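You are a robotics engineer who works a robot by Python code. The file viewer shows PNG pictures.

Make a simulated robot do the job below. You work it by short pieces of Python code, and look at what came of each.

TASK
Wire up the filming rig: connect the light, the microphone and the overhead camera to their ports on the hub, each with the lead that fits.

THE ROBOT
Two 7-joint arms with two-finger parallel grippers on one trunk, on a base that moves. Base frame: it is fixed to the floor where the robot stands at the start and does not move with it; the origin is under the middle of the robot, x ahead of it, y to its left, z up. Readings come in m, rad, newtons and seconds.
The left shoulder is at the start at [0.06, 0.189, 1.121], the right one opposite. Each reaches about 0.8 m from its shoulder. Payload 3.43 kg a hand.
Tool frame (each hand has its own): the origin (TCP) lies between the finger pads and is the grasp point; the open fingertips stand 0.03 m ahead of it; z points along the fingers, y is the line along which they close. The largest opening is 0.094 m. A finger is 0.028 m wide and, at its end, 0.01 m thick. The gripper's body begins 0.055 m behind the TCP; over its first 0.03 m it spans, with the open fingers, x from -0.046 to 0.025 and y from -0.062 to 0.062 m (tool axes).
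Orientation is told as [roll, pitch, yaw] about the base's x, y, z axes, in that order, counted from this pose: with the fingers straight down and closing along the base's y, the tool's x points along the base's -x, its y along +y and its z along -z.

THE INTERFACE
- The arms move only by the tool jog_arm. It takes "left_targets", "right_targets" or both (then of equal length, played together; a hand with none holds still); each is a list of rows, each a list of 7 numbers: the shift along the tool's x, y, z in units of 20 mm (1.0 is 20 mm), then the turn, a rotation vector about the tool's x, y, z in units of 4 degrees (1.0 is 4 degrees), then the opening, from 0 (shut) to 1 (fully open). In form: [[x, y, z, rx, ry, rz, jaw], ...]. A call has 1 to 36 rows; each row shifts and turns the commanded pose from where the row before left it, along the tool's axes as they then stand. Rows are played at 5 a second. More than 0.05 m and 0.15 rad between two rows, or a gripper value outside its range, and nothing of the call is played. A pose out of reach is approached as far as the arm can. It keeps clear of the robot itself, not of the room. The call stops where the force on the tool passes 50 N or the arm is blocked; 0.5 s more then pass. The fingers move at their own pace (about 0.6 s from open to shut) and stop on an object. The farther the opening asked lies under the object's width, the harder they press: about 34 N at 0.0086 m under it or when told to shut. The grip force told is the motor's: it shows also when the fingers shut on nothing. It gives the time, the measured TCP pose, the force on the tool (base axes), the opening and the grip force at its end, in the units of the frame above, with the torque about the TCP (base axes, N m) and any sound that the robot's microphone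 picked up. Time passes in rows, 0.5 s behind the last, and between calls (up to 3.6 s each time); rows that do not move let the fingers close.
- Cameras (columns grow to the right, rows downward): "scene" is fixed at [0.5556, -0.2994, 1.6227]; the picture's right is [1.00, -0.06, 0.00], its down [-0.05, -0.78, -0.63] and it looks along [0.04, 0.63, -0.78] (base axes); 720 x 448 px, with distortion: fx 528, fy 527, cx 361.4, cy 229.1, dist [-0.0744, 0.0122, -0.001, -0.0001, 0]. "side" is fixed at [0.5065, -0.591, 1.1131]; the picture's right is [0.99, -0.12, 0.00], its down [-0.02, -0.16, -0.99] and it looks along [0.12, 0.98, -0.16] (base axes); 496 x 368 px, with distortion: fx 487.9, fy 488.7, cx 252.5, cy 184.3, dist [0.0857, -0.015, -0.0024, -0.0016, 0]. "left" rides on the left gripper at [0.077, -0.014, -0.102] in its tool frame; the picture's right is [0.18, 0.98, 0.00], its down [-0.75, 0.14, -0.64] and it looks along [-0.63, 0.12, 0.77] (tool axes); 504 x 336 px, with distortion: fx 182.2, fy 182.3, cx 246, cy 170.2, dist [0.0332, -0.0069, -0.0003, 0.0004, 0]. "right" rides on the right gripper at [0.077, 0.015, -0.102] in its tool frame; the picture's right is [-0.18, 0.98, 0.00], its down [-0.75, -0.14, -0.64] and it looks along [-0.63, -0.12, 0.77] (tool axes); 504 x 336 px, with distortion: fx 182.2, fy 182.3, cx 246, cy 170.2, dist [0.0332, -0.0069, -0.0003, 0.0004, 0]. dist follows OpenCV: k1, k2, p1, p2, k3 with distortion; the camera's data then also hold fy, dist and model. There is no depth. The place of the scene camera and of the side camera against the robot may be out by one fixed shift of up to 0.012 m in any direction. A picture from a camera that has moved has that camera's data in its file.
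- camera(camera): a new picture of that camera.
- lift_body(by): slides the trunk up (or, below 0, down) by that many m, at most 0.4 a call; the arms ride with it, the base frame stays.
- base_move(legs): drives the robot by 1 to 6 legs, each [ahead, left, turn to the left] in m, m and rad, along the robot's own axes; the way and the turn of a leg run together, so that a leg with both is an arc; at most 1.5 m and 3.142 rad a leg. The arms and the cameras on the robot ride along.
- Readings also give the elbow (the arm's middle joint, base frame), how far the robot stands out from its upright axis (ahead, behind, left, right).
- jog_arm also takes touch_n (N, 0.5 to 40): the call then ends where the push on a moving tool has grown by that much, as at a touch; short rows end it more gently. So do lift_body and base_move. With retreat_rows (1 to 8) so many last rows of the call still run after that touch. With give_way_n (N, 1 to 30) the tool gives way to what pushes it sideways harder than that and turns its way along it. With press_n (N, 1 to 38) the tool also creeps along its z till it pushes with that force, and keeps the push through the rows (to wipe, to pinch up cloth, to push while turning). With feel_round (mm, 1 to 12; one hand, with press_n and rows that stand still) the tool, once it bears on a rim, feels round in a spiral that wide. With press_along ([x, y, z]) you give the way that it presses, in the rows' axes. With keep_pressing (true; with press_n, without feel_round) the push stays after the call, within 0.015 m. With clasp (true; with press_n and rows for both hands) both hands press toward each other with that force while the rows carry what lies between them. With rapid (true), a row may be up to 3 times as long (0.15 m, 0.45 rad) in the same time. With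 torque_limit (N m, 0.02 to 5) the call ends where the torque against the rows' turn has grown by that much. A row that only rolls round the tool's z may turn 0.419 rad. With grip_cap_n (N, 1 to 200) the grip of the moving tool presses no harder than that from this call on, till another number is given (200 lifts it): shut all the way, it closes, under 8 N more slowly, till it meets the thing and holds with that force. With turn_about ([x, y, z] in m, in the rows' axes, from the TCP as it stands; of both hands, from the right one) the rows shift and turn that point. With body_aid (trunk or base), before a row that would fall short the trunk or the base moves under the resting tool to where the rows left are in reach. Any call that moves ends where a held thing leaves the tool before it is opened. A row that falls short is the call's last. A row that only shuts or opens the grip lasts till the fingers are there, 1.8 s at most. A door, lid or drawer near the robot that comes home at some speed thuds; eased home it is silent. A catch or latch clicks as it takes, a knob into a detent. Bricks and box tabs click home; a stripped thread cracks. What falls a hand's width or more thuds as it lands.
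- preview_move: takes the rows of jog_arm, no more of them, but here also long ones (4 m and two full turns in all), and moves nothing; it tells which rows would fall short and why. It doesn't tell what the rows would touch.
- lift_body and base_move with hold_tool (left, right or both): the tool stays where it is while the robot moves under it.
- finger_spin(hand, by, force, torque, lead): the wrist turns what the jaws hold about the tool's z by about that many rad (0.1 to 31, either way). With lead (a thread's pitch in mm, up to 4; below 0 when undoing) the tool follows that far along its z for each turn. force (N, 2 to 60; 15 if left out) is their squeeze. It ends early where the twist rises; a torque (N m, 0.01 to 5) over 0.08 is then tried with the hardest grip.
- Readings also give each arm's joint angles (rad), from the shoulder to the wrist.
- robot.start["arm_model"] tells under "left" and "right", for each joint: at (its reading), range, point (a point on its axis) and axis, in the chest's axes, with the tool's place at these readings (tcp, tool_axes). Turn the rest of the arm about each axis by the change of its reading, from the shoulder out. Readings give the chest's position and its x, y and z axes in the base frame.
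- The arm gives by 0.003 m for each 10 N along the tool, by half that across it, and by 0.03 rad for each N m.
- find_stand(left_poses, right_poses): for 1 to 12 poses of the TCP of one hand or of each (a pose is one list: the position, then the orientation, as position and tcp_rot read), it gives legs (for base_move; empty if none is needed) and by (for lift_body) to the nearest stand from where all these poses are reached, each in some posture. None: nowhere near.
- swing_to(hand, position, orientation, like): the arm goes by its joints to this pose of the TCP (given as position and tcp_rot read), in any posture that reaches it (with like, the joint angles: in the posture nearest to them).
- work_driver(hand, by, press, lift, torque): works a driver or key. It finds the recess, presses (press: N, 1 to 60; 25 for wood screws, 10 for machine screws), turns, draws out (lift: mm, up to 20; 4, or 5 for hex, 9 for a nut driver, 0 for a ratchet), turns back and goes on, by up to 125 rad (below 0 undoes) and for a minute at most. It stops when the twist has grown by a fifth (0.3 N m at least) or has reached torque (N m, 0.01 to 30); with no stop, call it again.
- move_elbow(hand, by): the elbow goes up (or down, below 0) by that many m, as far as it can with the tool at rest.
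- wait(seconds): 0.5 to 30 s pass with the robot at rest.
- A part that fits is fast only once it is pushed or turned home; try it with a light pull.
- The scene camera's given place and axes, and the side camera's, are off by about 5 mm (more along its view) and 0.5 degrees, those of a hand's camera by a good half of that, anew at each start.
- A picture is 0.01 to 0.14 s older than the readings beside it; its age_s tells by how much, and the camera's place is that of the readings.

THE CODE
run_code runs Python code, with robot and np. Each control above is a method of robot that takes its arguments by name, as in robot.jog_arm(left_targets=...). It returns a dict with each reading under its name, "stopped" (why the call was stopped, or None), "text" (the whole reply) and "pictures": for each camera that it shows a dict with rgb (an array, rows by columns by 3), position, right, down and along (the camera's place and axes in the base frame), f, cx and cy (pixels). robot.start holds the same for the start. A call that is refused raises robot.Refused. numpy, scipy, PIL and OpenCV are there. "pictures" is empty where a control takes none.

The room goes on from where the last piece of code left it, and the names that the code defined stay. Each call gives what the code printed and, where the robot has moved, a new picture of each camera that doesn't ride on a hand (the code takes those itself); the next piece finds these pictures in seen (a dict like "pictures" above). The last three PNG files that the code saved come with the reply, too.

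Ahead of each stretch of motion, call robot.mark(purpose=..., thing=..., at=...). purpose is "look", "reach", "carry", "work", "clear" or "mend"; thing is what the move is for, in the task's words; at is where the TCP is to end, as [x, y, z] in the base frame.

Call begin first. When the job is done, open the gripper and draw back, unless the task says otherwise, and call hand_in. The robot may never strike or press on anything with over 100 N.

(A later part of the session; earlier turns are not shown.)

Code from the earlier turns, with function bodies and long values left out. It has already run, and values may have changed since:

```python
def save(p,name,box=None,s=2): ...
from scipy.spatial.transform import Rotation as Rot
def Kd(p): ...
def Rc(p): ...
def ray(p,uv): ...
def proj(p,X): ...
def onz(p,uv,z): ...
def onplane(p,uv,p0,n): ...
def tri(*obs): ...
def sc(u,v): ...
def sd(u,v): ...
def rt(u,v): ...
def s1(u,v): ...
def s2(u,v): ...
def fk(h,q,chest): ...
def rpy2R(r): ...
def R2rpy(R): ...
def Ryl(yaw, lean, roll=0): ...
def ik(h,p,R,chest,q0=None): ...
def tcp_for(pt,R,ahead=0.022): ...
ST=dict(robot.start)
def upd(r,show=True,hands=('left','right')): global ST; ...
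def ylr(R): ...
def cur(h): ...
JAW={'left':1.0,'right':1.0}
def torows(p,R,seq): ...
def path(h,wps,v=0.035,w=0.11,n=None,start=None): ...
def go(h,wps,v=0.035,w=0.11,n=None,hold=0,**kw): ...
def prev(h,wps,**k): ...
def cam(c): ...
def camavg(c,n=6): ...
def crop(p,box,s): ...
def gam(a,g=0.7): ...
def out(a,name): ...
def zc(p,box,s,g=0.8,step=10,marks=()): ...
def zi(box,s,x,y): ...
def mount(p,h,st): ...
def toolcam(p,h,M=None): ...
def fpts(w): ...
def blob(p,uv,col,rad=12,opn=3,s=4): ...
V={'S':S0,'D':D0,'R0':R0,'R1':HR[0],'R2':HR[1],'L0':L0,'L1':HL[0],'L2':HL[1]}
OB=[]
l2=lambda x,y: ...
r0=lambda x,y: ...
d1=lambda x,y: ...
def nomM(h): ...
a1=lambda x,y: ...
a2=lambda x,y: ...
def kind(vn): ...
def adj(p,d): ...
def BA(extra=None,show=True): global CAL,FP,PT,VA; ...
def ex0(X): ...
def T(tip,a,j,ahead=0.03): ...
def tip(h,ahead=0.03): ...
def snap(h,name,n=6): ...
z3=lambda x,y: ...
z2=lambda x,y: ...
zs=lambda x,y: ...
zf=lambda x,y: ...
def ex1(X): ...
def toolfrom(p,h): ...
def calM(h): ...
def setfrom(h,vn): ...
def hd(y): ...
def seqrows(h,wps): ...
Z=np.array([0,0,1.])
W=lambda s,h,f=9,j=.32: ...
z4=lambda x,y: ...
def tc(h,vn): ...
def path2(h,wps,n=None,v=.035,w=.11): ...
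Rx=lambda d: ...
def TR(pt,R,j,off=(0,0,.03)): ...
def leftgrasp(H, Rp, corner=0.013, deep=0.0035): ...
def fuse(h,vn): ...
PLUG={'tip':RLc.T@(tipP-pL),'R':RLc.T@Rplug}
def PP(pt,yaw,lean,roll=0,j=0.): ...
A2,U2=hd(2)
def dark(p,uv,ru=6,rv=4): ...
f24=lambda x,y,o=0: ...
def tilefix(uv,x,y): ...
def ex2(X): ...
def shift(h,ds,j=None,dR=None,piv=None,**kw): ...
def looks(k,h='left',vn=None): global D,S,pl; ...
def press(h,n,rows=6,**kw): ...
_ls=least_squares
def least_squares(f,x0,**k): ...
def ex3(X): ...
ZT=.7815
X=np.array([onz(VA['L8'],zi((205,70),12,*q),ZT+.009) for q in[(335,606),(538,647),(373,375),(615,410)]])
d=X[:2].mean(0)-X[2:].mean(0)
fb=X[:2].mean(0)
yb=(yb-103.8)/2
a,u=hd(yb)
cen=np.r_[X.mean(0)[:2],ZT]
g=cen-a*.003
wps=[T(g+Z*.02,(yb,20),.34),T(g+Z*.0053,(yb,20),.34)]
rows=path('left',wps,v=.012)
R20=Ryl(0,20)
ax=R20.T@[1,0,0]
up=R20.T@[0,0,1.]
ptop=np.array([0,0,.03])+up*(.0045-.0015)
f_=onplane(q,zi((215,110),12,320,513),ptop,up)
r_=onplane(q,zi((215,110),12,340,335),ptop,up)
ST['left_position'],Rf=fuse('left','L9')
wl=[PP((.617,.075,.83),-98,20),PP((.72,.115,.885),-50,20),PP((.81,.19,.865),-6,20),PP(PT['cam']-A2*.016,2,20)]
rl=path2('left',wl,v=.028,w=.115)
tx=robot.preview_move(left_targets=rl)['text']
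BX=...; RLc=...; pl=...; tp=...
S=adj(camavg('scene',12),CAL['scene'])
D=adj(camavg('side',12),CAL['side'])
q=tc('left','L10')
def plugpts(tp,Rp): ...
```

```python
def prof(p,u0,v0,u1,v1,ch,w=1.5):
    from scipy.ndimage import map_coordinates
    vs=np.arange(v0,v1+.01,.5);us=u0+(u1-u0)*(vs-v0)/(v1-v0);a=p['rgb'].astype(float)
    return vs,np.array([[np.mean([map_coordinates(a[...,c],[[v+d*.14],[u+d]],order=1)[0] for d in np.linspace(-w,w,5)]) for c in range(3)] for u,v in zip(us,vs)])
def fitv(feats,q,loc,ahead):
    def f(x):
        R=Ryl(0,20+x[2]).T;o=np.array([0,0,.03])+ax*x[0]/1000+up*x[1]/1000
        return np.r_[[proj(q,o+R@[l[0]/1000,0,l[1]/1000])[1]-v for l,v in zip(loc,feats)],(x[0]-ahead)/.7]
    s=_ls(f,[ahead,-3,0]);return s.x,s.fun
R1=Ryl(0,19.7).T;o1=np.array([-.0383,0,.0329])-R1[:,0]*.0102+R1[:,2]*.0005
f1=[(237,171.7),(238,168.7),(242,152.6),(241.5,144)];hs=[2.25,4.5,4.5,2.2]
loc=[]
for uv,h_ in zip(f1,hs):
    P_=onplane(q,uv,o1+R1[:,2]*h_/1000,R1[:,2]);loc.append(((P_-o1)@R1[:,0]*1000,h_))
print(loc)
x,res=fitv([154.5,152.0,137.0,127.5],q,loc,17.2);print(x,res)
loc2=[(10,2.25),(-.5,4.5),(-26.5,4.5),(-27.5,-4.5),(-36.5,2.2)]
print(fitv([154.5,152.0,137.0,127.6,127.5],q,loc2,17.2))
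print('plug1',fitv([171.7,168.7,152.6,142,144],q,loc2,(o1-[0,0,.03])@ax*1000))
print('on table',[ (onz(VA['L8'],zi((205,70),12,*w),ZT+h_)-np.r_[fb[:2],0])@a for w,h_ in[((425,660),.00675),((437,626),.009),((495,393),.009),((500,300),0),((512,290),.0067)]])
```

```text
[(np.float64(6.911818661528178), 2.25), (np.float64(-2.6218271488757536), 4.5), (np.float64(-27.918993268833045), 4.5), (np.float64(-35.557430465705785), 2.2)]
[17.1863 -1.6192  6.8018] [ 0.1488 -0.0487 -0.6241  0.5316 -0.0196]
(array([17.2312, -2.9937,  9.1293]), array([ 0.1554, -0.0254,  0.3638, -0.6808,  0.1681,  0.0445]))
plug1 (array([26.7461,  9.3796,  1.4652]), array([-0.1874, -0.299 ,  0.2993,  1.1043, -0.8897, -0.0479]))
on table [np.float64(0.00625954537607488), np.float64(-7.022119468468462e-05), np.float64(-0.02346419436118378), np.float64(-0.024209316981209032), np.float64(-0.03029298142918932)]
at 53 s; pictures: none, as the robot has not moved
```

```python
RA=Rot.from_euler('z',2,degrees=True).as_matrix()
def rel(k,obs):
    """obs: (cam, uv_tip, tip offset mm, uv_port, port offset mm, weights(u,v)) -> port minus tip in mm (ahead,left,up)"""
    def f(x):
        r=[]
        for c,ut,ot,up_,op,w in obs:
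            r+=list((proj(c,PT[k]+RA@(np.array(ot)-x)/1000)-proj(c,PT[k]+RA@np.array(op)/1000)-(np.array(ut)-np.array(up_)))*w)
        return np.array(r)
    s=_ls(f,[10.,0,0]);print('port-tip',s.x.round(2),'res',s.fun.round(2),'sd',(.3*np.sqrt(np.diag(np.linalg.inv(s.jac.T@s.jac)))).round(2));return s.x
zS=lambda x,y: zi((465,260),22,x,y); zD=lambda x,y: zi((345,245),22,x,y)
x=rel('cam',[(S,zS(860,440),(0,0,2.0),zS(1034,390),(0,0,0),(1,.7)),(pl,(244.2,155.0),(0,6,2.25),(242.9,164.6),(0,6.7,0),(1,1)),(D,zD(800,597),(-5,-6,-1.6),zD(1000,492),(0,0,0),(0,1))])
PLUG['tip']=np.array([0,0,.03])+ax*.0271+up*-.0036
d=RA@(x-[4,0,0])/1000
dl=27.3-ylr(cur('left')[1])[1];dR=U2*np.radians(dl)+A2*np.radians(-.3);print(dl)
robot.mark(purpose='carry',thing='blue lead, second plug to the overhead camera',at=list(cur('left')[0]+d))
shift('left',[d*f for f in(.15,.45,.75,.95,1)],dR=dR,piv=PLUG['tip'])
def look3(k,vn,back=.006,r=14,s=17,g=.6):
    global S,D,pl,tp
    pl=snap('left',vn);S=adj(camavg('scene',10),CAL['scene']);D=adj(camavg('side',10),CAL['side'])
    o=[]
    for nm,p_ in(('S',S),('D',D),('L',pl)):
        u,v=np.round(proj(p_,PT[k]-A2*back)).astype(int);BX[nm]=((u-r,v-r),s);o.append(zc(p_,(u-r,v-r,u+r,v+r),s,g=g,step=5))
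    BX['w']=2*r*s;out(np.hstack(o),'b.png')
def px(x,y):
    i=int(x//BX['w']);b,s=BX['SDL'[i]];return zi(b,s,x-i*BX['w'],y)
look3('cam','L11')
```

```text
port-tip [14.53  0.58  4.5 ] res [-0.14 -0.46 -0.13  0.09 -0.    0.3 ] sd [0.58 0.31 0.44]
6.905448468063362
t 53.9 stopped None
left [0.8144 0.2057 0.853 ] ylr [ 1.85 27.27 -0.31] F [-1.3, 0.2, -0.9] T [0.0, -0.02, -0.03] open 0.016 33.2 q [-0.393, 0.829, -0.129, 1.806, -0.768, 0.269, 1.134]
left joints allow a turn about the tool's z of: [4.014, -1.92] | robot x, y, heading: [0.2602, 0.1774, -0.001] | chest position: [0.2608, 0.1784, 1.0284]
at 54 s; pictures: scene, side, b.png
```

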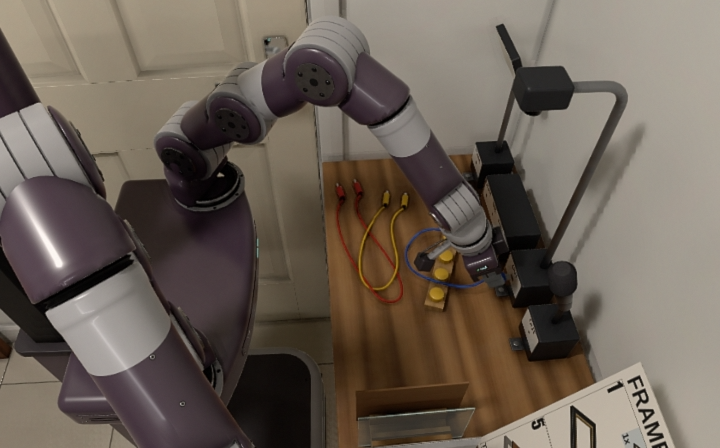

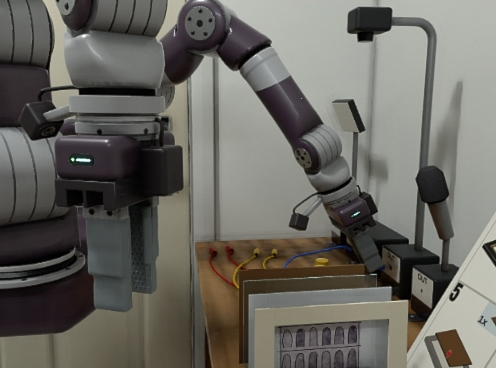

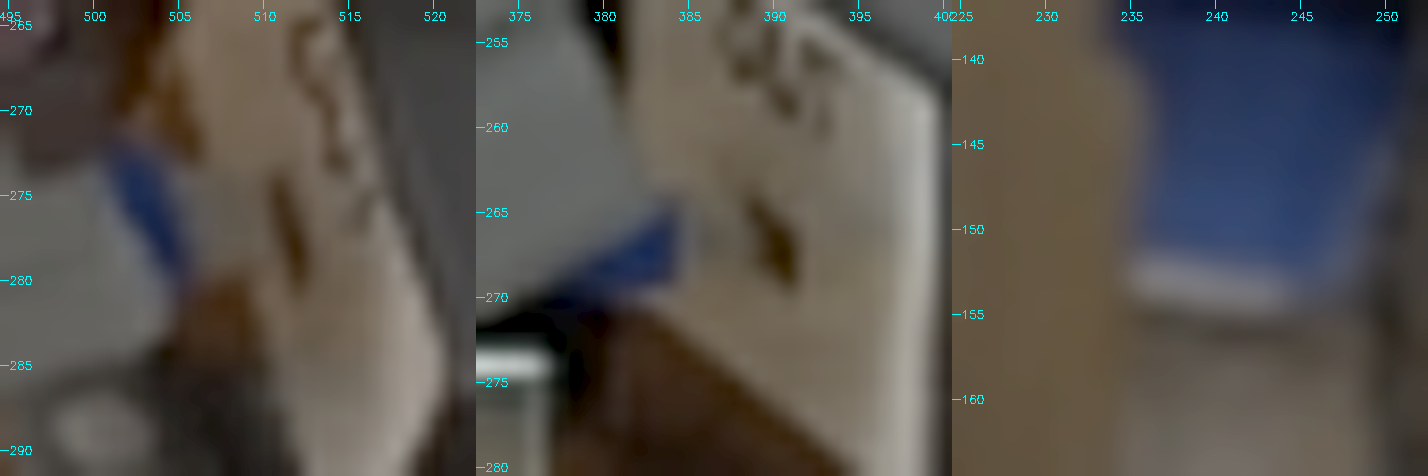

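```python
y1_=lambda x,y: zi((475,220),16,x,y); y2_=lambda x,y: zi((345,235),16,x,y)
rel('hubC',[(S,y1_(258,155),(-10,7.5,4),y1_(380,218),(0,0,0),(1,.5)),(D,y2_(290,318),(-10,-7.5,-4),y2_(368,252),(0,0,0),(1,1)),(VA['L6'],(241.3,172.0),(0,6,2.25),(241.4,174.3),(0,6.7,-0+2.5),(1,1))])
rel('cam',[(S,px(150,143),(-10,7.5,4),px(290,235),(0,0,0),(1,.5)),(D,px(679,287),(-10,-7.5,-4),px(774,245),(0,0,0),(1,1)),(pl,(244.3,155.1),(0,6,2.25),(245.0,156.1),(0,6.7,2.5),(1,1))])
for p_,u0,v0 in((V['L6'],238,166),(V['L11'],240,149)):
    vs,c=prof(p_,u0,v0,u0-1.5,v0+11,0);print(np.c_[vs,c.round()].T.astype(float).round(1))
```

```text
port-tip [ 3.16 -0.06  0.84] res [ 0.33  0.13 -0.16 -0.33  0.01 -0.2 ] sd [0.46 0.32 0.38]
port-tip [ 4.6   0.49 -2.06] res [ 0.15  0.45 -0.39  0.47  0.06  0.36] sd [0.43 0.3  0.35]
[[166.  166.5 167.  167.5 168.  168.5 169.  169.5 170.  170.5 171.  171.5
  172.  172.5 173.  173.5 174.  174.5 175.  175.5 176.  176.5 177. ]
 [ 24.   26.   28.   34.   41.   54.   66.   75.   81.   78.   71.   57.
   42.   29.   19.   23.   30.   40.   49.   56.   61.   65.   67. ]
 [ 44.   44.   44.   48.   53.   61.   70.   76.   80.   75.   68.   53.
   38.   24.   14.   18.   25.   35.   44.   50.   56.   58.   61. ]
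 [ 87.   85.   84.   83.   83.   85.   88.   88.   86.   77.   66.   50.
   34.   20.   10.   13.   20.   29.   37.   43.   48.   51.   53. ]]
[[149.  149.5 150.  150.5 151.  151.5 152.  152.5 153.  153.5 154.  154.5
  155.  155.5 156.  156.5 157.  157.5 158.  158.5 159.  159.5 160. ]
 [ 20.   20.   21.   24.   28.   37.   48.   58.   68.   69.   66.   56.
   45.   39.   36.   39.   42.   45.   47.   49.   51.   52.   53. ]
 [ 32.   33.   33.   35.   37.   44.   53.   61.   69.   68.   63.   52.
   41.   35.   32.   34.   37.   40.   42.   43.   45.   46.   47. ]
 [ 66.   66.   66.   66.   66.   69.   72.   76.   78.   73.   64.   51.
   38.   30.   27.   28.   31.   33.   35.   36.   38.   39.   40. ]]
at 54 s; pictures: none, as the robot has not moved
```

```python
p_pre=cur('left')[0];c_=RA@[0,.0004,-.0019]
robot.mark(purpose='work',thing='blue lead, push the plug into the overhead camera',at=list(p_pre+A2*.014+c_))
r=shift('left',[c_*.6+A2*.0005]+[c_+A2*.0015*i for i in range(1,13)],touch_n=10)
print(cur('left')[0]-p_pre)
look3('cam','Lx')
```

```text
t 56.8 stopped stopped in row 12 (left hand): the force on the tool changed by as much as was asked; the commanded pose now lies on the row's line, as far along as the tool got
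left [0.8251 0.2074 0.8517] ylr [ 1.73 26.93 -0.2 ] F [-3.7, -0.2, -0.7] T [-0.05, 0.08, -0.04] open 0.016 33.8 q [-0.384, 0.859, -0.138, 1.763, -0.693, 0.284, 1.047]
left joints allow a turn about the tool's z of: [4.014, -1.92] | robot x, y, heading: [0.2603, 0.1773, -0.001] | chest position: [0.2605, 0.1783, 1.0284] | stopped in row 12 (left hand): the force on the tool changed by as much as was asked; the commanded pose now lies on the row's line, as far along as the tool got
[ 0.0107  0.0017 -0.0013]
at 57 s; pictures: scene, side, b.png
```

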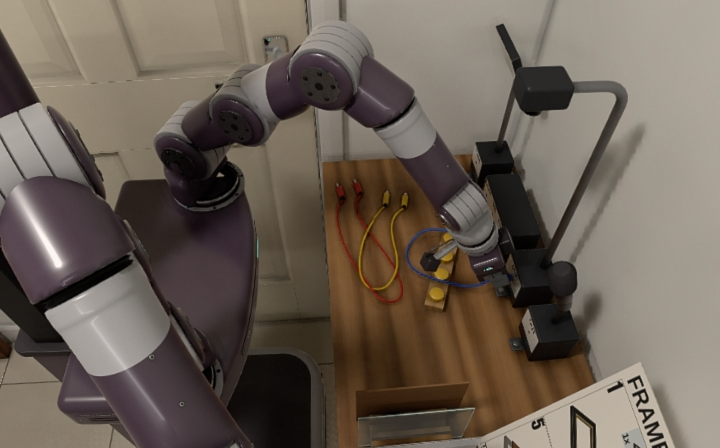

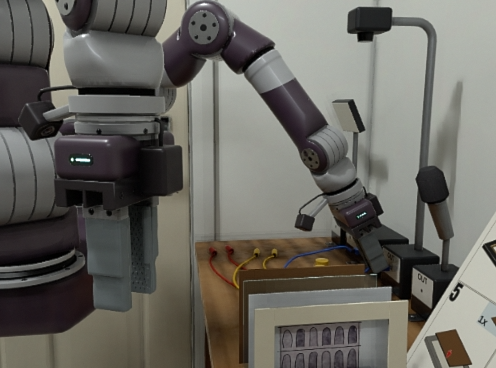

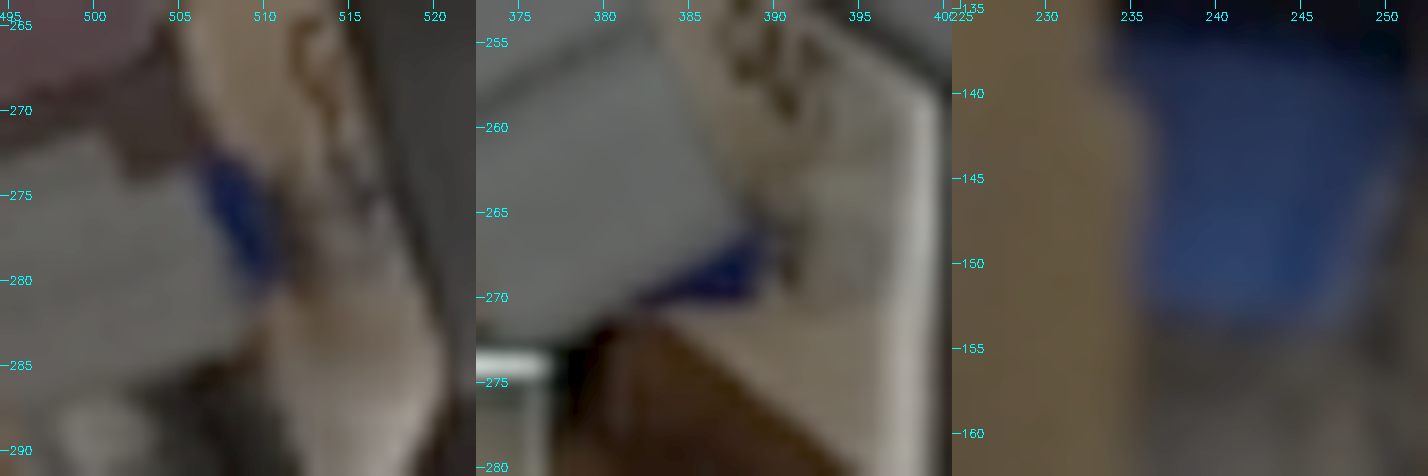

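```python
r=press('left',18)
print(cur('left')[0]-p_pre)
def tug(k=.00048,F=3.):
    p0=cur('left')[0];b=(-np.dot(ST['left_force'],A2)+F)*k
    r=shift('left',[-A2*b*f for f in(.3,.6,.85,1,1,1,1)]);print('tug moved',cur('left')[0]-p0,'back',b)
if 'snap' in r['text']:
    robot.mark(purpose='work',thing='blue lead, light pull on the camera plug',at=list(cur('left')[0]))
    tug()
look3('cam','Lx')
```

```text
t 58.3 stopped None
left [0.8279 0.205  0.8523] ylr [ 1.97 26.3   0.05] F [-12.3, -1.5, -1.6] T [-0.03, 0.4, -0.01] open 0.016 34.1 q [-0.377, 0.878, -0.148, 1.733, -0.613, 0.309, 0.962]
left joints allow a turn about the tool's z of: [4.014, -1.92] | robot x, y, heading: [0.2602, 0.1773, -0.001] | chest position: [0.2582, 0.1793, 1.0282] | heard: snap
moved [ 0.0028 -0.0024  0.0006]
[ 0.0135 -0.0007 -0.0007]
t 59.8 stopped None
left [0.8275 0.205  0.8518] ylr [ 1.95 27.04 -0.1 ] F [3.8, 1.4, -1.8] T [0.0, 0.02, 0.02] open 0.016 34.0 q [-0.384, 0.862, -0.136, 1.752, -0.703, 0.288, 1.058]
left joints allow a turn about the tool's z of: [4.014, -1.92] | robot x, y, heading: [0.2603, 0.1774, -0.001] | chest position: [0.2608, 0.1798, 1.0285]
tug moved [-0.0004  0.     -0.0005] back 0.007365531080346543
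at 60 s; pictures: scene, side, b.png
```

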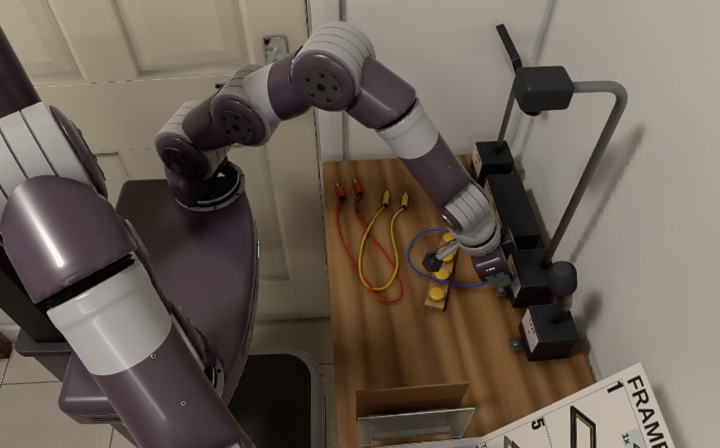

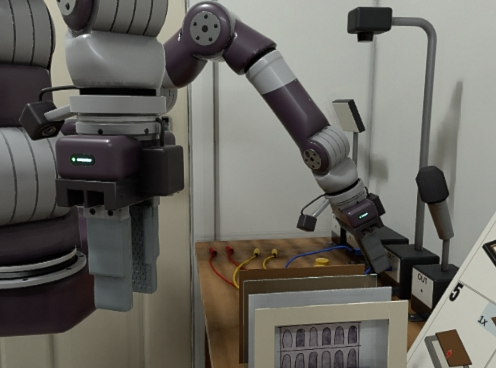

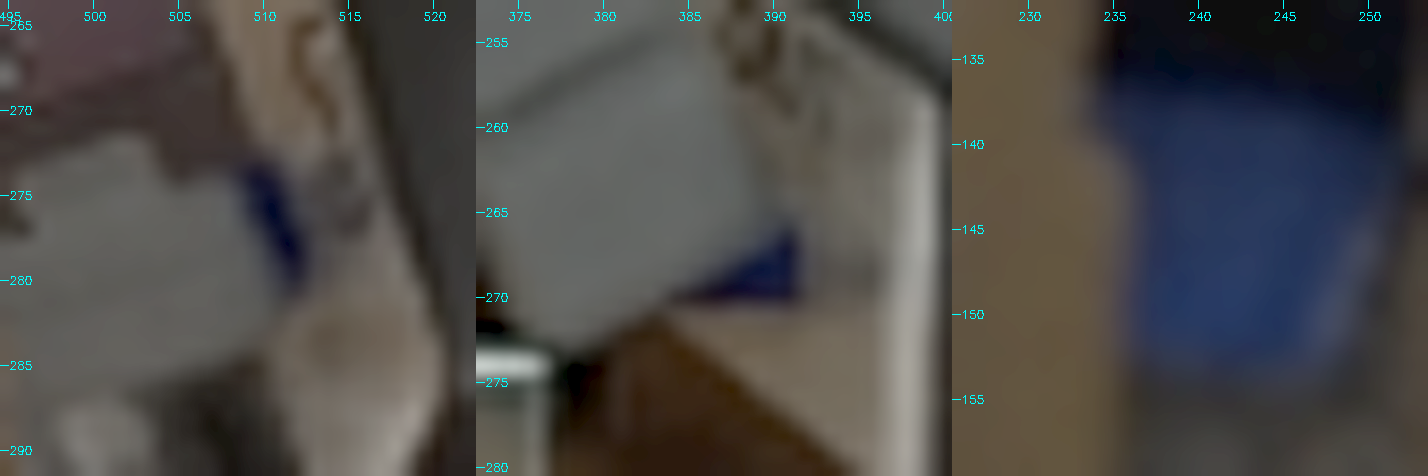

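```python
ZT=.781
def hover(c,yaw,lean,h=.035,j=.32):
    a,u=hd(yaw);R=Ryl(yaw,lean);return TR(np.r_[c[:2],ZT+h]-a*.006,R,j)
pL,RLc=cur('left');JAW['left']=.32
hv=hover(PT['y2'],79,15)
wl=[(pL-RLc[:,2]*.04,RLc,.32),TR((.74,.33,.885),Ryl(42,18),.32),hv]
rl=[[0,0,0,0,0,0,.32]]*2+path2('left',wl,v=.03,w=.115)
tx=robot.preview_move(left_targets=rl)['text'];print(len(rl),tx)
if 'every row' in tx:
    robot.mark(purpose='clear',thing='blue lead, camera plug',at=list(wl[0][0]))
    robot.mark(purpose='reach',thing='yellow lead, first plug',at=list(hv[0]))
    upd(robot.jog_arm(left_targets=rl),hands=('left',))
    pl=snap('left','L12')
    out(zc(pl,(0,0,504,240),2.4,step=50),'a.png')
    out(zc(pl,(205,75,285,145),12,g=.7,marks=[proj(pl,PT['y2'])]),'b.png')
```

```text
19 every row is in reach
t 64.6 stopped None
left [0.6894 0.4196 0.8483] ylr [79.18 14.95 -0.22] F [-0.4, -0.1, -0.1] T [0.01, -0.03, 0.05] open 0.0299 0.0 q [-0.007, 0.586, 0.012, 2.08, -0.583, 0.478, 1.911]
left joints allow a turn about the tool's z of: [4.887, -1.047] | robot x, y, heading: [0.2602, 0.1774, -0.001] | chest position: [0.2601, 0.1791, 1.0279]
at 65 s; pictures: scene, side, a.png, b.png
```

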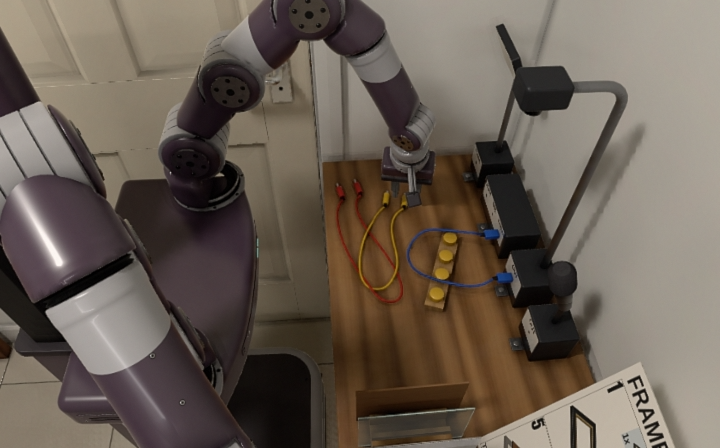

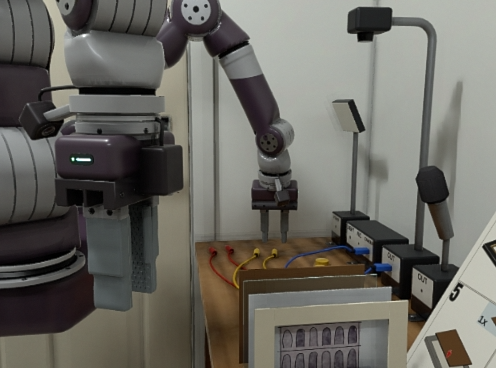

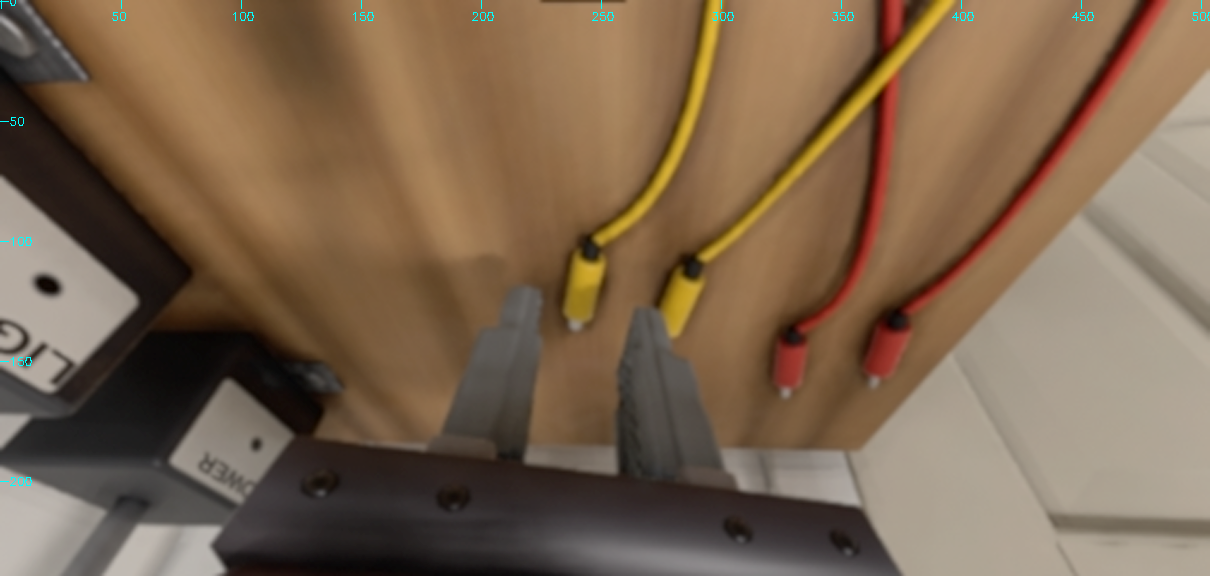

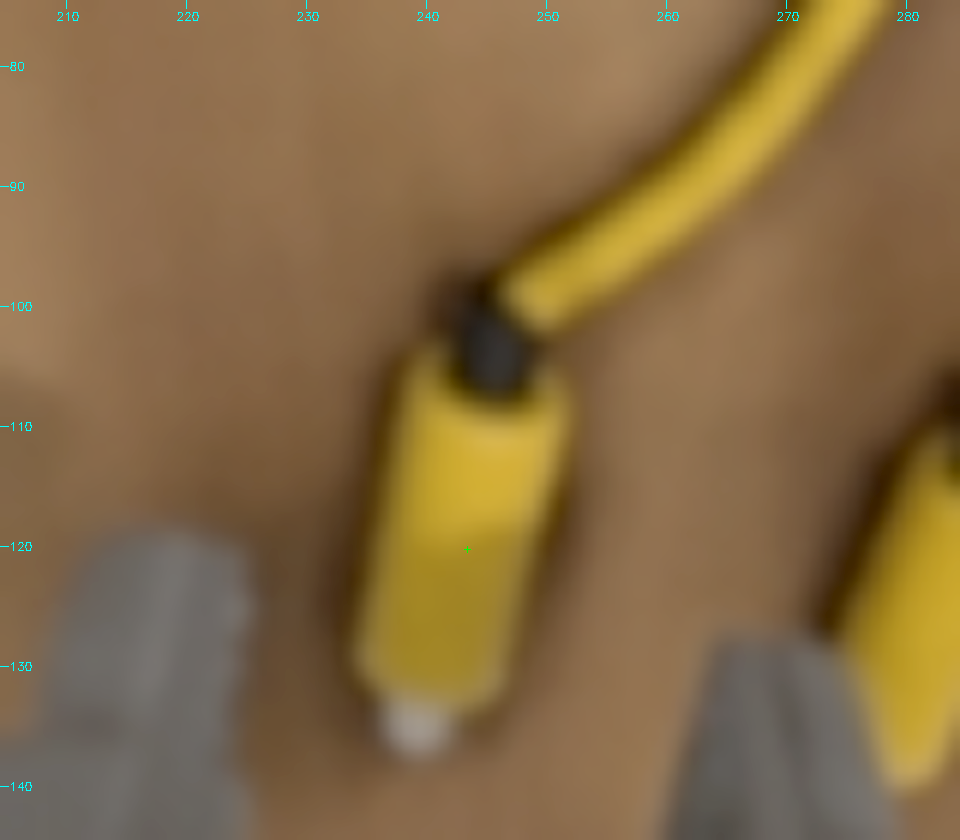

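```python
def meas(vn,box,s,rear,front,tipq,edges,r=.0055):
    p=VA[vn];f=lambda w: onz(p,zi(box,s,*w),ZT+r)
    R_,F_,T_=f(rear),f(front),f(tipq);d=F_-R_;y=np.degrees(np.arctan2(d[1],d[0]))
    print('rear',R_,'front',F_,'tip',T_,'len',np.linalg.norm(d),'pin',np.linalg.norm(T_-F_),'yaw',y,'dia',abs((f(edges[0])-f(edges[1]))@hd(y)[1]));return (R_+F_)/2,y,np.linalg.norm(d)
def grab(vn,c,y,L,lean,thing,j=.3,behind=.0045,hc=.0003):
    setfrom('left',vn);pc=cur('left')[0];pf=fuse('left',vn)[0];print('cam-fused',pc-pf)
    a,u=hd(y);sl,cl=np.sin(np.radians(lean)),np.cos(np.radians(lean))
    g=np.r_[c[:2],ZT+hc+.014*sl+(pc-pf)[2]]+a*(L/2-behind-.014*cl)
    wps=[T(g+Z*.014,(y,lean),j),T(g,(y,lean),j)]
    robot.mark(purpose='reach',thing=thing,at=list(wps[-1][0]))
    rows=path('left',wps,v=.011)
    upd(robot.jog_arm(left_targets=rows+[[0,0,0,0,0,0,j],[0,0,0,0,0,0,0.]]),hands=('left',));JAW['left']=0.
    print('tip',tip('left'),g)
c,y,L=meas('L12',(205,75),12,(490,372),(428,674),(415,737),((378,530),(538,552)))
grab('L12',c,(y+79)/2,L,15,'yellow lead, first plug',behind=.004)
pl=snap('left','L13')
out(zc(pl,(215,105,275,175),12,g=.6),'b.png')
```

```text
rear [0.6893 0.4161 0.7865] front [0.695  0.4457 0.7865] tip [0.6964 0.4531 0.7865] len 0.030193335123957592 pin 0.007509932378546496 yaw 79.25382685326662 dia 0.012887560045970317
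cam-fused [-0.0001 -0.0007 -0.0009]
t 66.9 stopped None
left [0.6881 0.422  0.8128] ylr [79.17 15.07 -0.06] F [0.1, -0.6, 0.1] T [-0.01, -0.01, 0.0] open 0.0105 33.5 q [0.0, 0.654, 0.068, 2.046, -0.693, 0.408, 2.023]
left joints allow a turn about the tool's z of: [4.887, -1.047] | robot x, y, heading: [0.2602, 0.1774, -0.001] | chest position: [0.2601, 0.179, 1.0279]
tip [0.6896 0.4297 0.7838] [0.6917 0.4285 0.784 ]
at 67 s; pictures: scene, side, b.png
```

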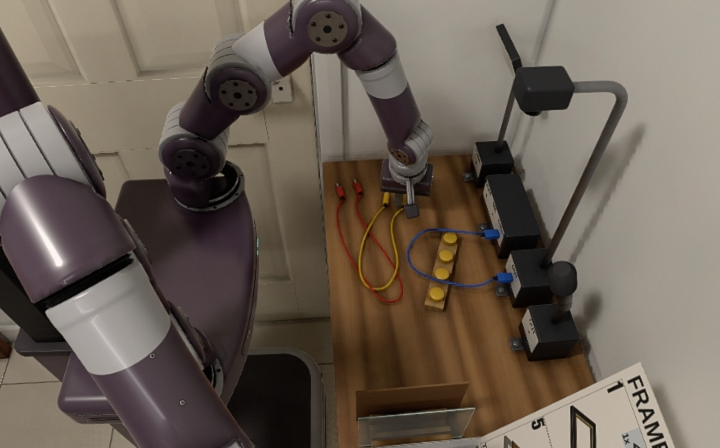

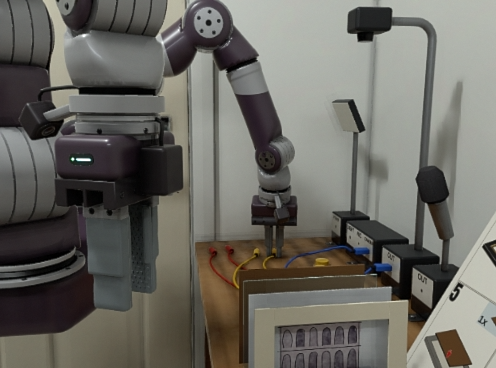

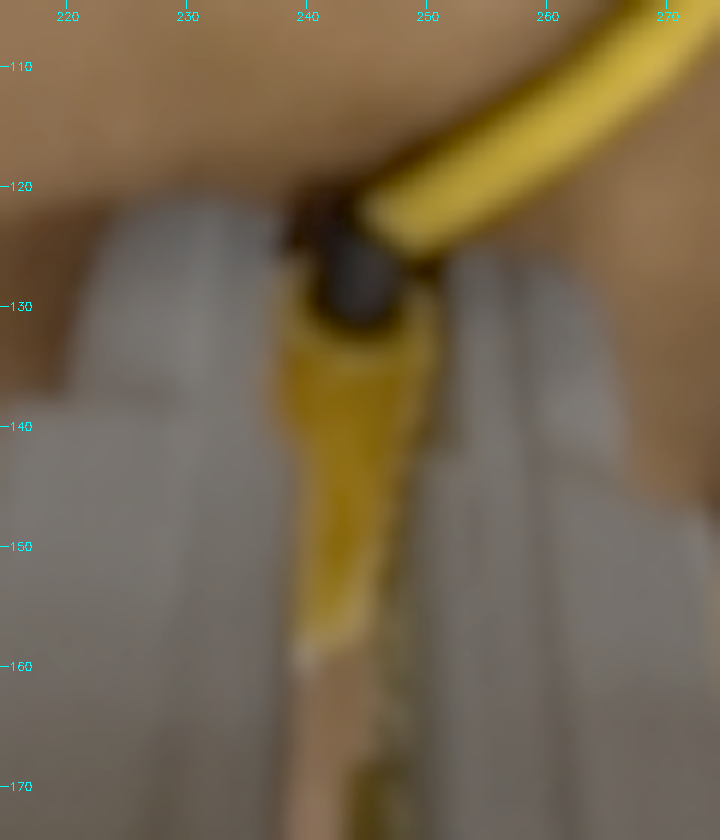

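```python
def seat(vn,lean,L,r,pin,vrear,vfront,ahead,upm,vtip=None,rp=2.75):
    q=tc('left',vn);R=Ryl(0,lean).T;ax,up=R[:,0],R[:,2]
    def f(x):
        Rp=Ryl(0,lean+x[2]).T;o=np.array([0,0,.03])+ax*x[0]/1000+up*x[1]/1000
        e=[proj(q,o+Rp@[-L/1000,0,r/1000])[1]-vrear,proj(q,o+Rp@[0,0,r/1000])[1]-vfront,(x[0]-ahead)/1.2,(x[1]-upm)/1.2]
        if vtip: e.append(proj(q,o+Rp@[pin/1000,0,rp/1000])[1]-vtip)
        return np.array(e)
    s=_ls(f,[ahead,upm,0]);x=s.x;print('ahead,up,pitch',x.round(2),s.fun.round(2))
    return np.array([0,0,.03])+ax*x[0]/1000+up*x[1]/1000+Ryl(0,lean+x[2]).T[:,0]*pin/1000,x
q=tc('left','L13');R15=Ryl(0,15).T;o=np.array([0,0,.03])+R15@[.0175,0,.0023]
print(proj(q,[o+R15@np.array(w)/1000 for w in[(0,0,5.5),(-30,0,5.5),(-30,0,0),(-30,0,-5.5),(9,0,2.75),(-38,0,0)]]))
print([ (onz(VA['L12'],zi((205,75),12,*w),ZT+h_)-np.r_[c[:2],0])@hd(y)[0] for w,h_ in[((413,760),.0085),((425,703),.0112),((487,418),.0112),((490,372),.0057)]])
PLUG['tip'],x=seat('L13',15,28.5,5.5,9,135.0,158.3,17,2.3,160.7)
ST['left_position'],Rf=fuse('left','L13');ST['left_tcp_rot']=R2rpy(Rf)
lean=15+(x[2] if abs(x[2])>2.5 else 0);print(lean,PLUG['tip'])
wl=[PP((.70,.452,.825),74,15),PP((.77,.44,.865),38,15),PP((.822,.408,.845),6,lean),PP(PT['hubL']-A2*.014,2,lean)]
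rl=path2('left',wl,v=.025,w=.11)
print(len(rl),robot.preview_move(left_targets=rl)['text'])
```

```text
[[238.3237 158.6025]
 [244.0529 134.2225]
 [244.3984 129.2202]
 [244.7291 124.4325]
 [237.1331 162.2121]
 [246.2591 121.1184]]
[np.float64(0.02244161188564233), np.float64(0.013062764953218316), np.float64(-0.015308242744495241), np.float64(-0.015237520240503292)]
ahead,up,pitch [16.7   1.96  1.07] [ 0.17 -0.48 -0.25 -0.29  0.6 ]
15 [-0.0253  0.      0.0349]
17 every row is in reach
at 67 s; pictures: scene, side
```

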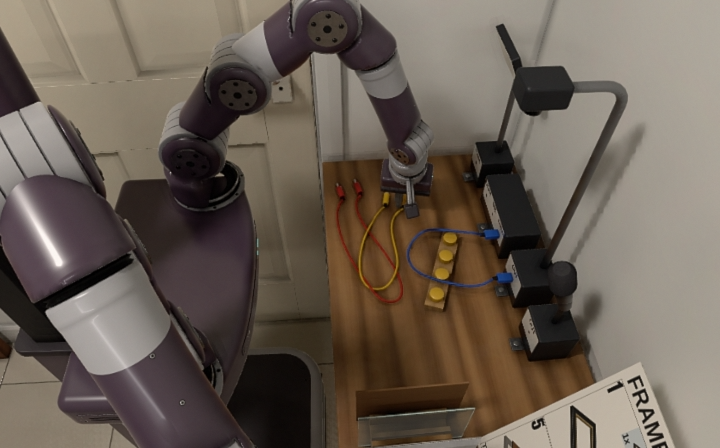

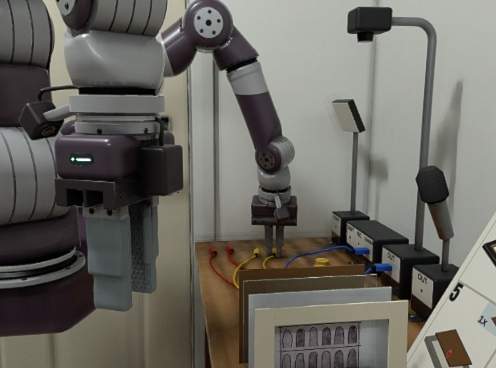

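```python
robot.mark(purpose='carry',thing='yellow lead, first plug to the LIGHT port of the hub',at=list(wl[-1][0]))
upd(robot.jog_arm(left_targets=rl),hands=('left',))
look3('hubL','L14',back=.01,r=17,s=14)
out(zc(pl,(100,90,400,210),4,step=20,marks=proj(pl,[PT[k] for k in('light','hubL','hubM')])),'a.png')
pL,RLc=fuse('left','L14');print(pL+RLc@PLUG['tip'],PT['hubL'])
```

```text
t 70.8 stopped None
left [0.8053 0.4049 0.8499] ylr [ 2.02 15.13 -0.17] F [-0.1, 1.0, -0.2] T [0.01, -0.02, 0.0] open 0.0105 34.4 q [0.077, 0.771, -0.068, 1.778, 0.037, 0.398, -0.075]
left joints allow a turn about the tool's z of: [2.967, -2.967] | robot x, y, heading: [0.2602, 0.1774, -0.001] | chest position: [0.2602, 0.1791, 1.0279]
[0.8389 0.4052 0.8228] [0.8536 0.4059 0.8246]
at 71 s; pictures: scene, side, b.png, a.png
```

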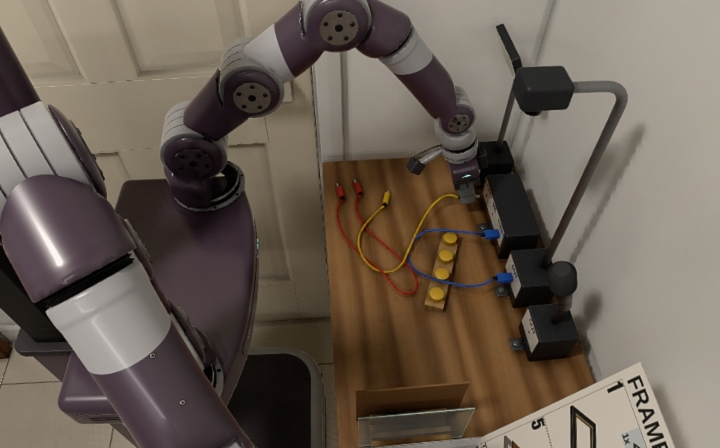

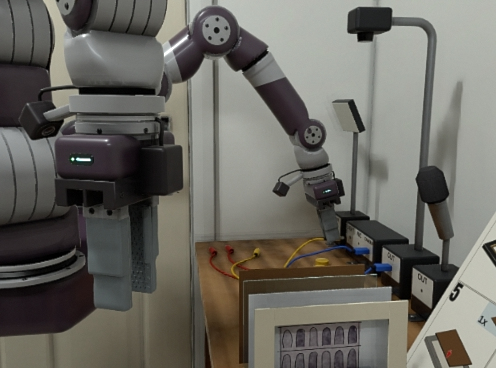

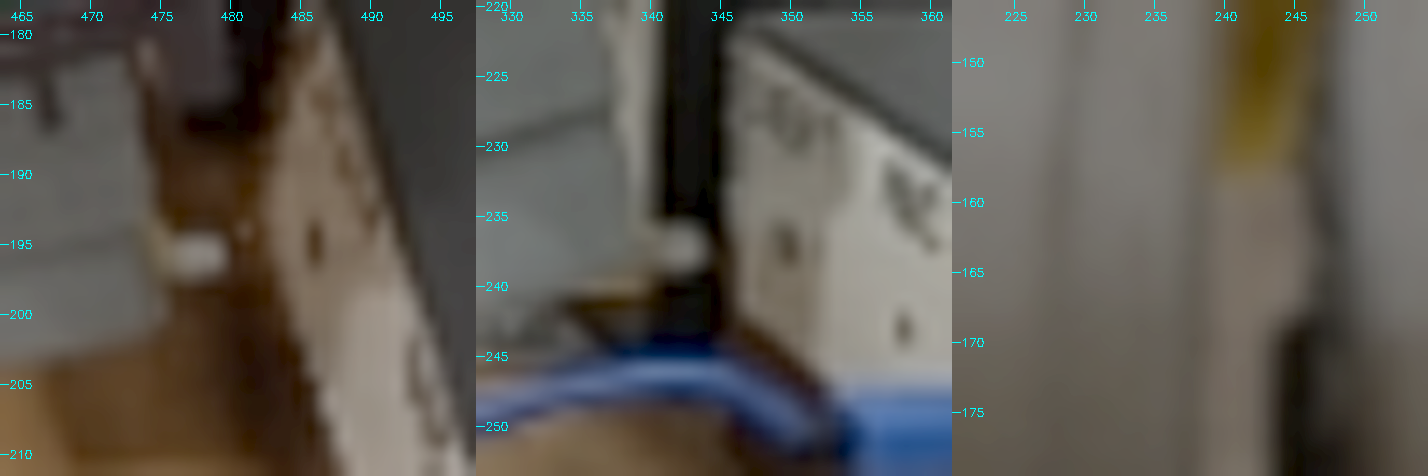

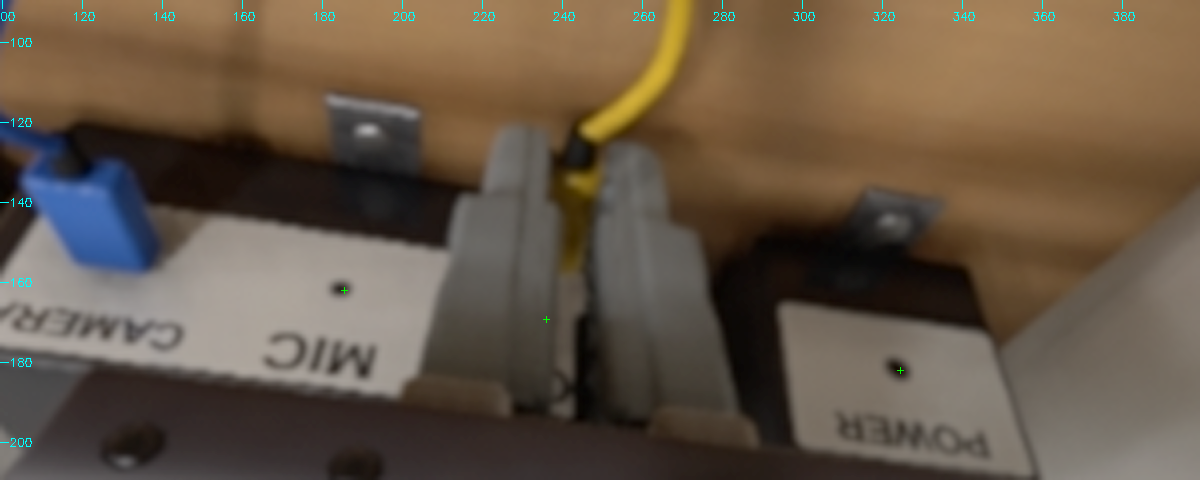

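```python
oM=dark(pl,proj(pl,PT['hubM']),5,4);oL=dark(pl,proj(pl,PT['light']),6,5)
print(oM-proj(pl,PT['hubM']),oL-proj(pl,PT['light']))
OB+= [('L14','hubM',oM,.25),('L14','light',oL,.25),('L12','hubL',dark(V['L12'],f24(47,285),10,8),.5),('L12','light',dark(V['L12'],f24(257,443),4,5),.3)]
BA(ex3,show=False)
for k in('light','hubL','hubM','hubC','cam','mic'): print(k,PT[k],[(o[0],round(float(np.linalg.norm(proj(VA[o[0]],PT[k])-o[2])),1)) for o in OB if o[1]==k])
pl=VA['L14'];S=adj(V['S'],CAL['scene']);D=adj(V['D'],CAL['side'])
q=tc('left','L14');R15=Ryl(0,15).T
tipuv=proj(q,PLUG['tip']);print(tipuv,proj(q,PLUG['tip']+R15@[-.009,0,.0055]))
fx=[(S,px(226,256),(0,0,0),px(315,243),(0,0,0),(1,1)),(D,px(706,246),(0,0,0),px(787,245),(0,0,0),(1,1))]
rel('hubL',fx)
x=rel('hubL',fx+[(pl,tipuv,(0,0,0),proj(pl,PT['hubL']),(0,0,0),(.7,.6))])
setfrom('left','L14');pL,RLc=cur('left');print(RA.T@(PT['hubL']-pL-RLc@PLUG['tip'])*1000)
```

```text
[-0.8517 -0.4543] [-0.8497 -0.3168]
light [0.8499 0.5    0.8247] [('S', 0.3), ('D', 0.2), ('R0', 0.1), ('L5', 0.1), ('R6', 0.0), ('R7', 0.1), ('L14', 0.0), ('L12', 0.0)]
hubL [0.8533 0.4057 0.8247] [('S', 0.4), ('D', 0.2), ('R0', 0.2), ('L5', 0.0), ('L12', 0.1)]
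hubM [0.8551 0.3557 0.8247] [('S', 0.2), ('D', 0.1), ('L14', 0.0)]
hubC [0.857  0.3058 0.8249] [('D', 0.1), ('R8', 0.2), ('L5', 0.0), ('S', 0.4)]
cam [0.8607 0.2062 0.8247] [('S', 0.2), ('D', 0.1), ('L5', 0.0), ('R8', 0.3), ('L3', 0.3)]
mic [0.8646 0.0963 0.8246] [('S', 0.3), ('D', 0.1), ('L5', 0.0), ('L4', 0.2)]
[237.5229 158.9226] [238.5183 157.5395]
port-tip [13.97  2.38 -1.05] res [-0. -0.  0. -0.] sd [0.66 1.32 0.95]
port-tip [13.68  0.33  1.04] res [-0.28 -0.07 -0.22  0.67 -0.09  0.6 ] sd [0.48 0.4  0.5 ]
[14.3412  0.3564  1.7361]
at 71 s; pictures: none, as the robot has not moved
```

```python
def slide(x,pin,thing,tn=9):
    global p_pre
    p_pre=cur('left')[0];c_=RA@[0,x[1]/1000,x[2]/1000];g=x[0]/1000
    robot.mark(purpose='work',thing=thing,at=list(p_pre+A2*(g+pin)+c_))
    s0=g-.004;n0=max(1,int(np.ceil(s0/.0035)))
    ds=[(A2*s0+c_)*(i+1)/n0 for i in range(n0)]+[c_+A2*s for s in np.arange(s0+.0017,g+pin+.006,.0017)]
    r=shift('left',ds,touch_n=tn);print('went',RA.T@(cur('left')[0]-p_pre)*1000,'gap',x[0]);return r
r=slide([13.8,.4,.5],.009,'yellow lead, push the plug into the LIGHT port of the hub')
look3('hubL','Lx')
```

```text
t 73.7 stopped stopped in row 12 (left hand): the force on the tool changed by as much as was asked; the commanded pose now lies on the row's line, as far along as the tool got
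left [0.8241 0.4052 0.8505] ylr [ 2.15 14.55 -0.11] F [-3.0, 0.5, 0.1] T [-0.02, 0.09, 0.0] open 0.0105 34.2 q [0.075, 0.827, -0.087, 1.679, 0.03, 0.468, -0.065]
left joints allow a turn about the tool's z of: [2.793, -2.967] | robot x, y, heading: [0.2603, 0.1774, -0.001] | chest position: [0.2599, 0.1792, 1.0279] | stopped in row 12 (left hand): the force on the tool changed by as much as was asked; the commanded pose now lies on the row's line, as far along as the tool got
went [18.6076  0.7767  0.4435] gap 13.8
at 74 s; pictures: scene, side, b.png
```

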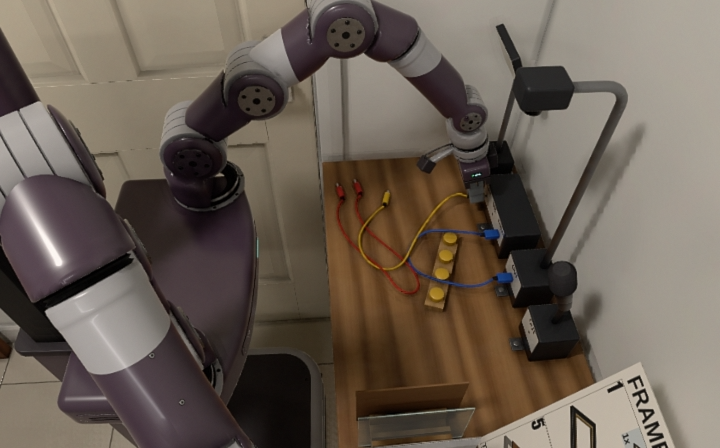

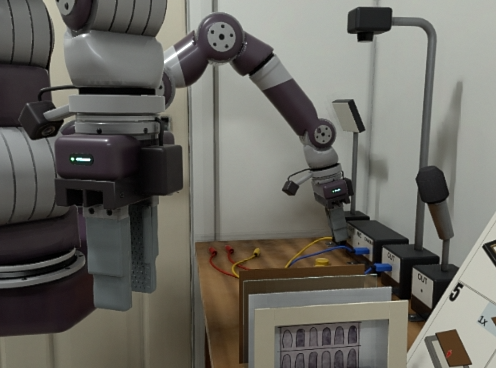

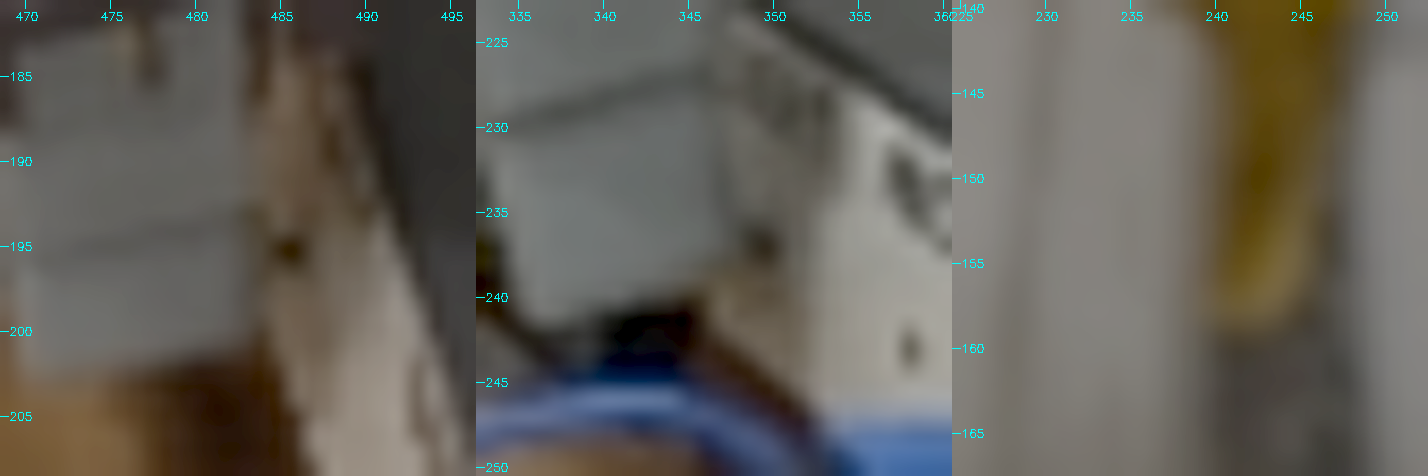

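```python
r=press('left',18)
print(RA.T@(cur('left')[0]-p_pre)*1000)
if 'snap' in r['text']:
    robot.mark(purpose='work',thing='yellow lead, light pull on the hub plug',at=list(cur('left')[0]))
    tug()
look3('hubL','Lx')
S=adj(camavg('scene',8),CAL['scene']);out(zc(S,(325,165,475,315),7),'a.png')
```

```text
t 75.1 stopped None
left [0.8286 0.4049 0.8527] ylr [ 2.08 13.92 -0.17] F [-11.9, -0.6, 1.2] T [0.02, 0.28, -0.04] open 0.0105 34.1 q [0.075, 0.853, -0.098, 1.637, 0.03, 0.508, -0.066]
left joints allow a turn about the tool's z of: [2.967, -2.967] | robot x, y, heading: [0.2602, 0.1773, -0.001] | chest position: [0.2596, 0.1785, 1.0285] | heard: snap
moved [ 0.0045 -0.0003  0.0022]
[23.0944  0.3198  2.6435]
t 76.6 stopped None
left [0.8282 0.4049 0.8523] ylr [ 2.06 14.67 -0.22] F [0.0, 0.4, -0.6] T [0.0, 0.06, 0.01] open 0.0105 33.7 q [0.077, 0.836, -0.089, 1.662, 0.035, 0.475, -0.07]
left joints allow a turn about the tool's z of: [2.793, -2.967] | robot x, y, heading: [0.2603, 0.1773, -0.001] | chest position: [0.2615, 0.1804, 1.0291]
tug moved [-0.0004  0.     -0.0004] back 0.007158571458983395
at 77 s; pictures: scene, side, b.png, a.png
```

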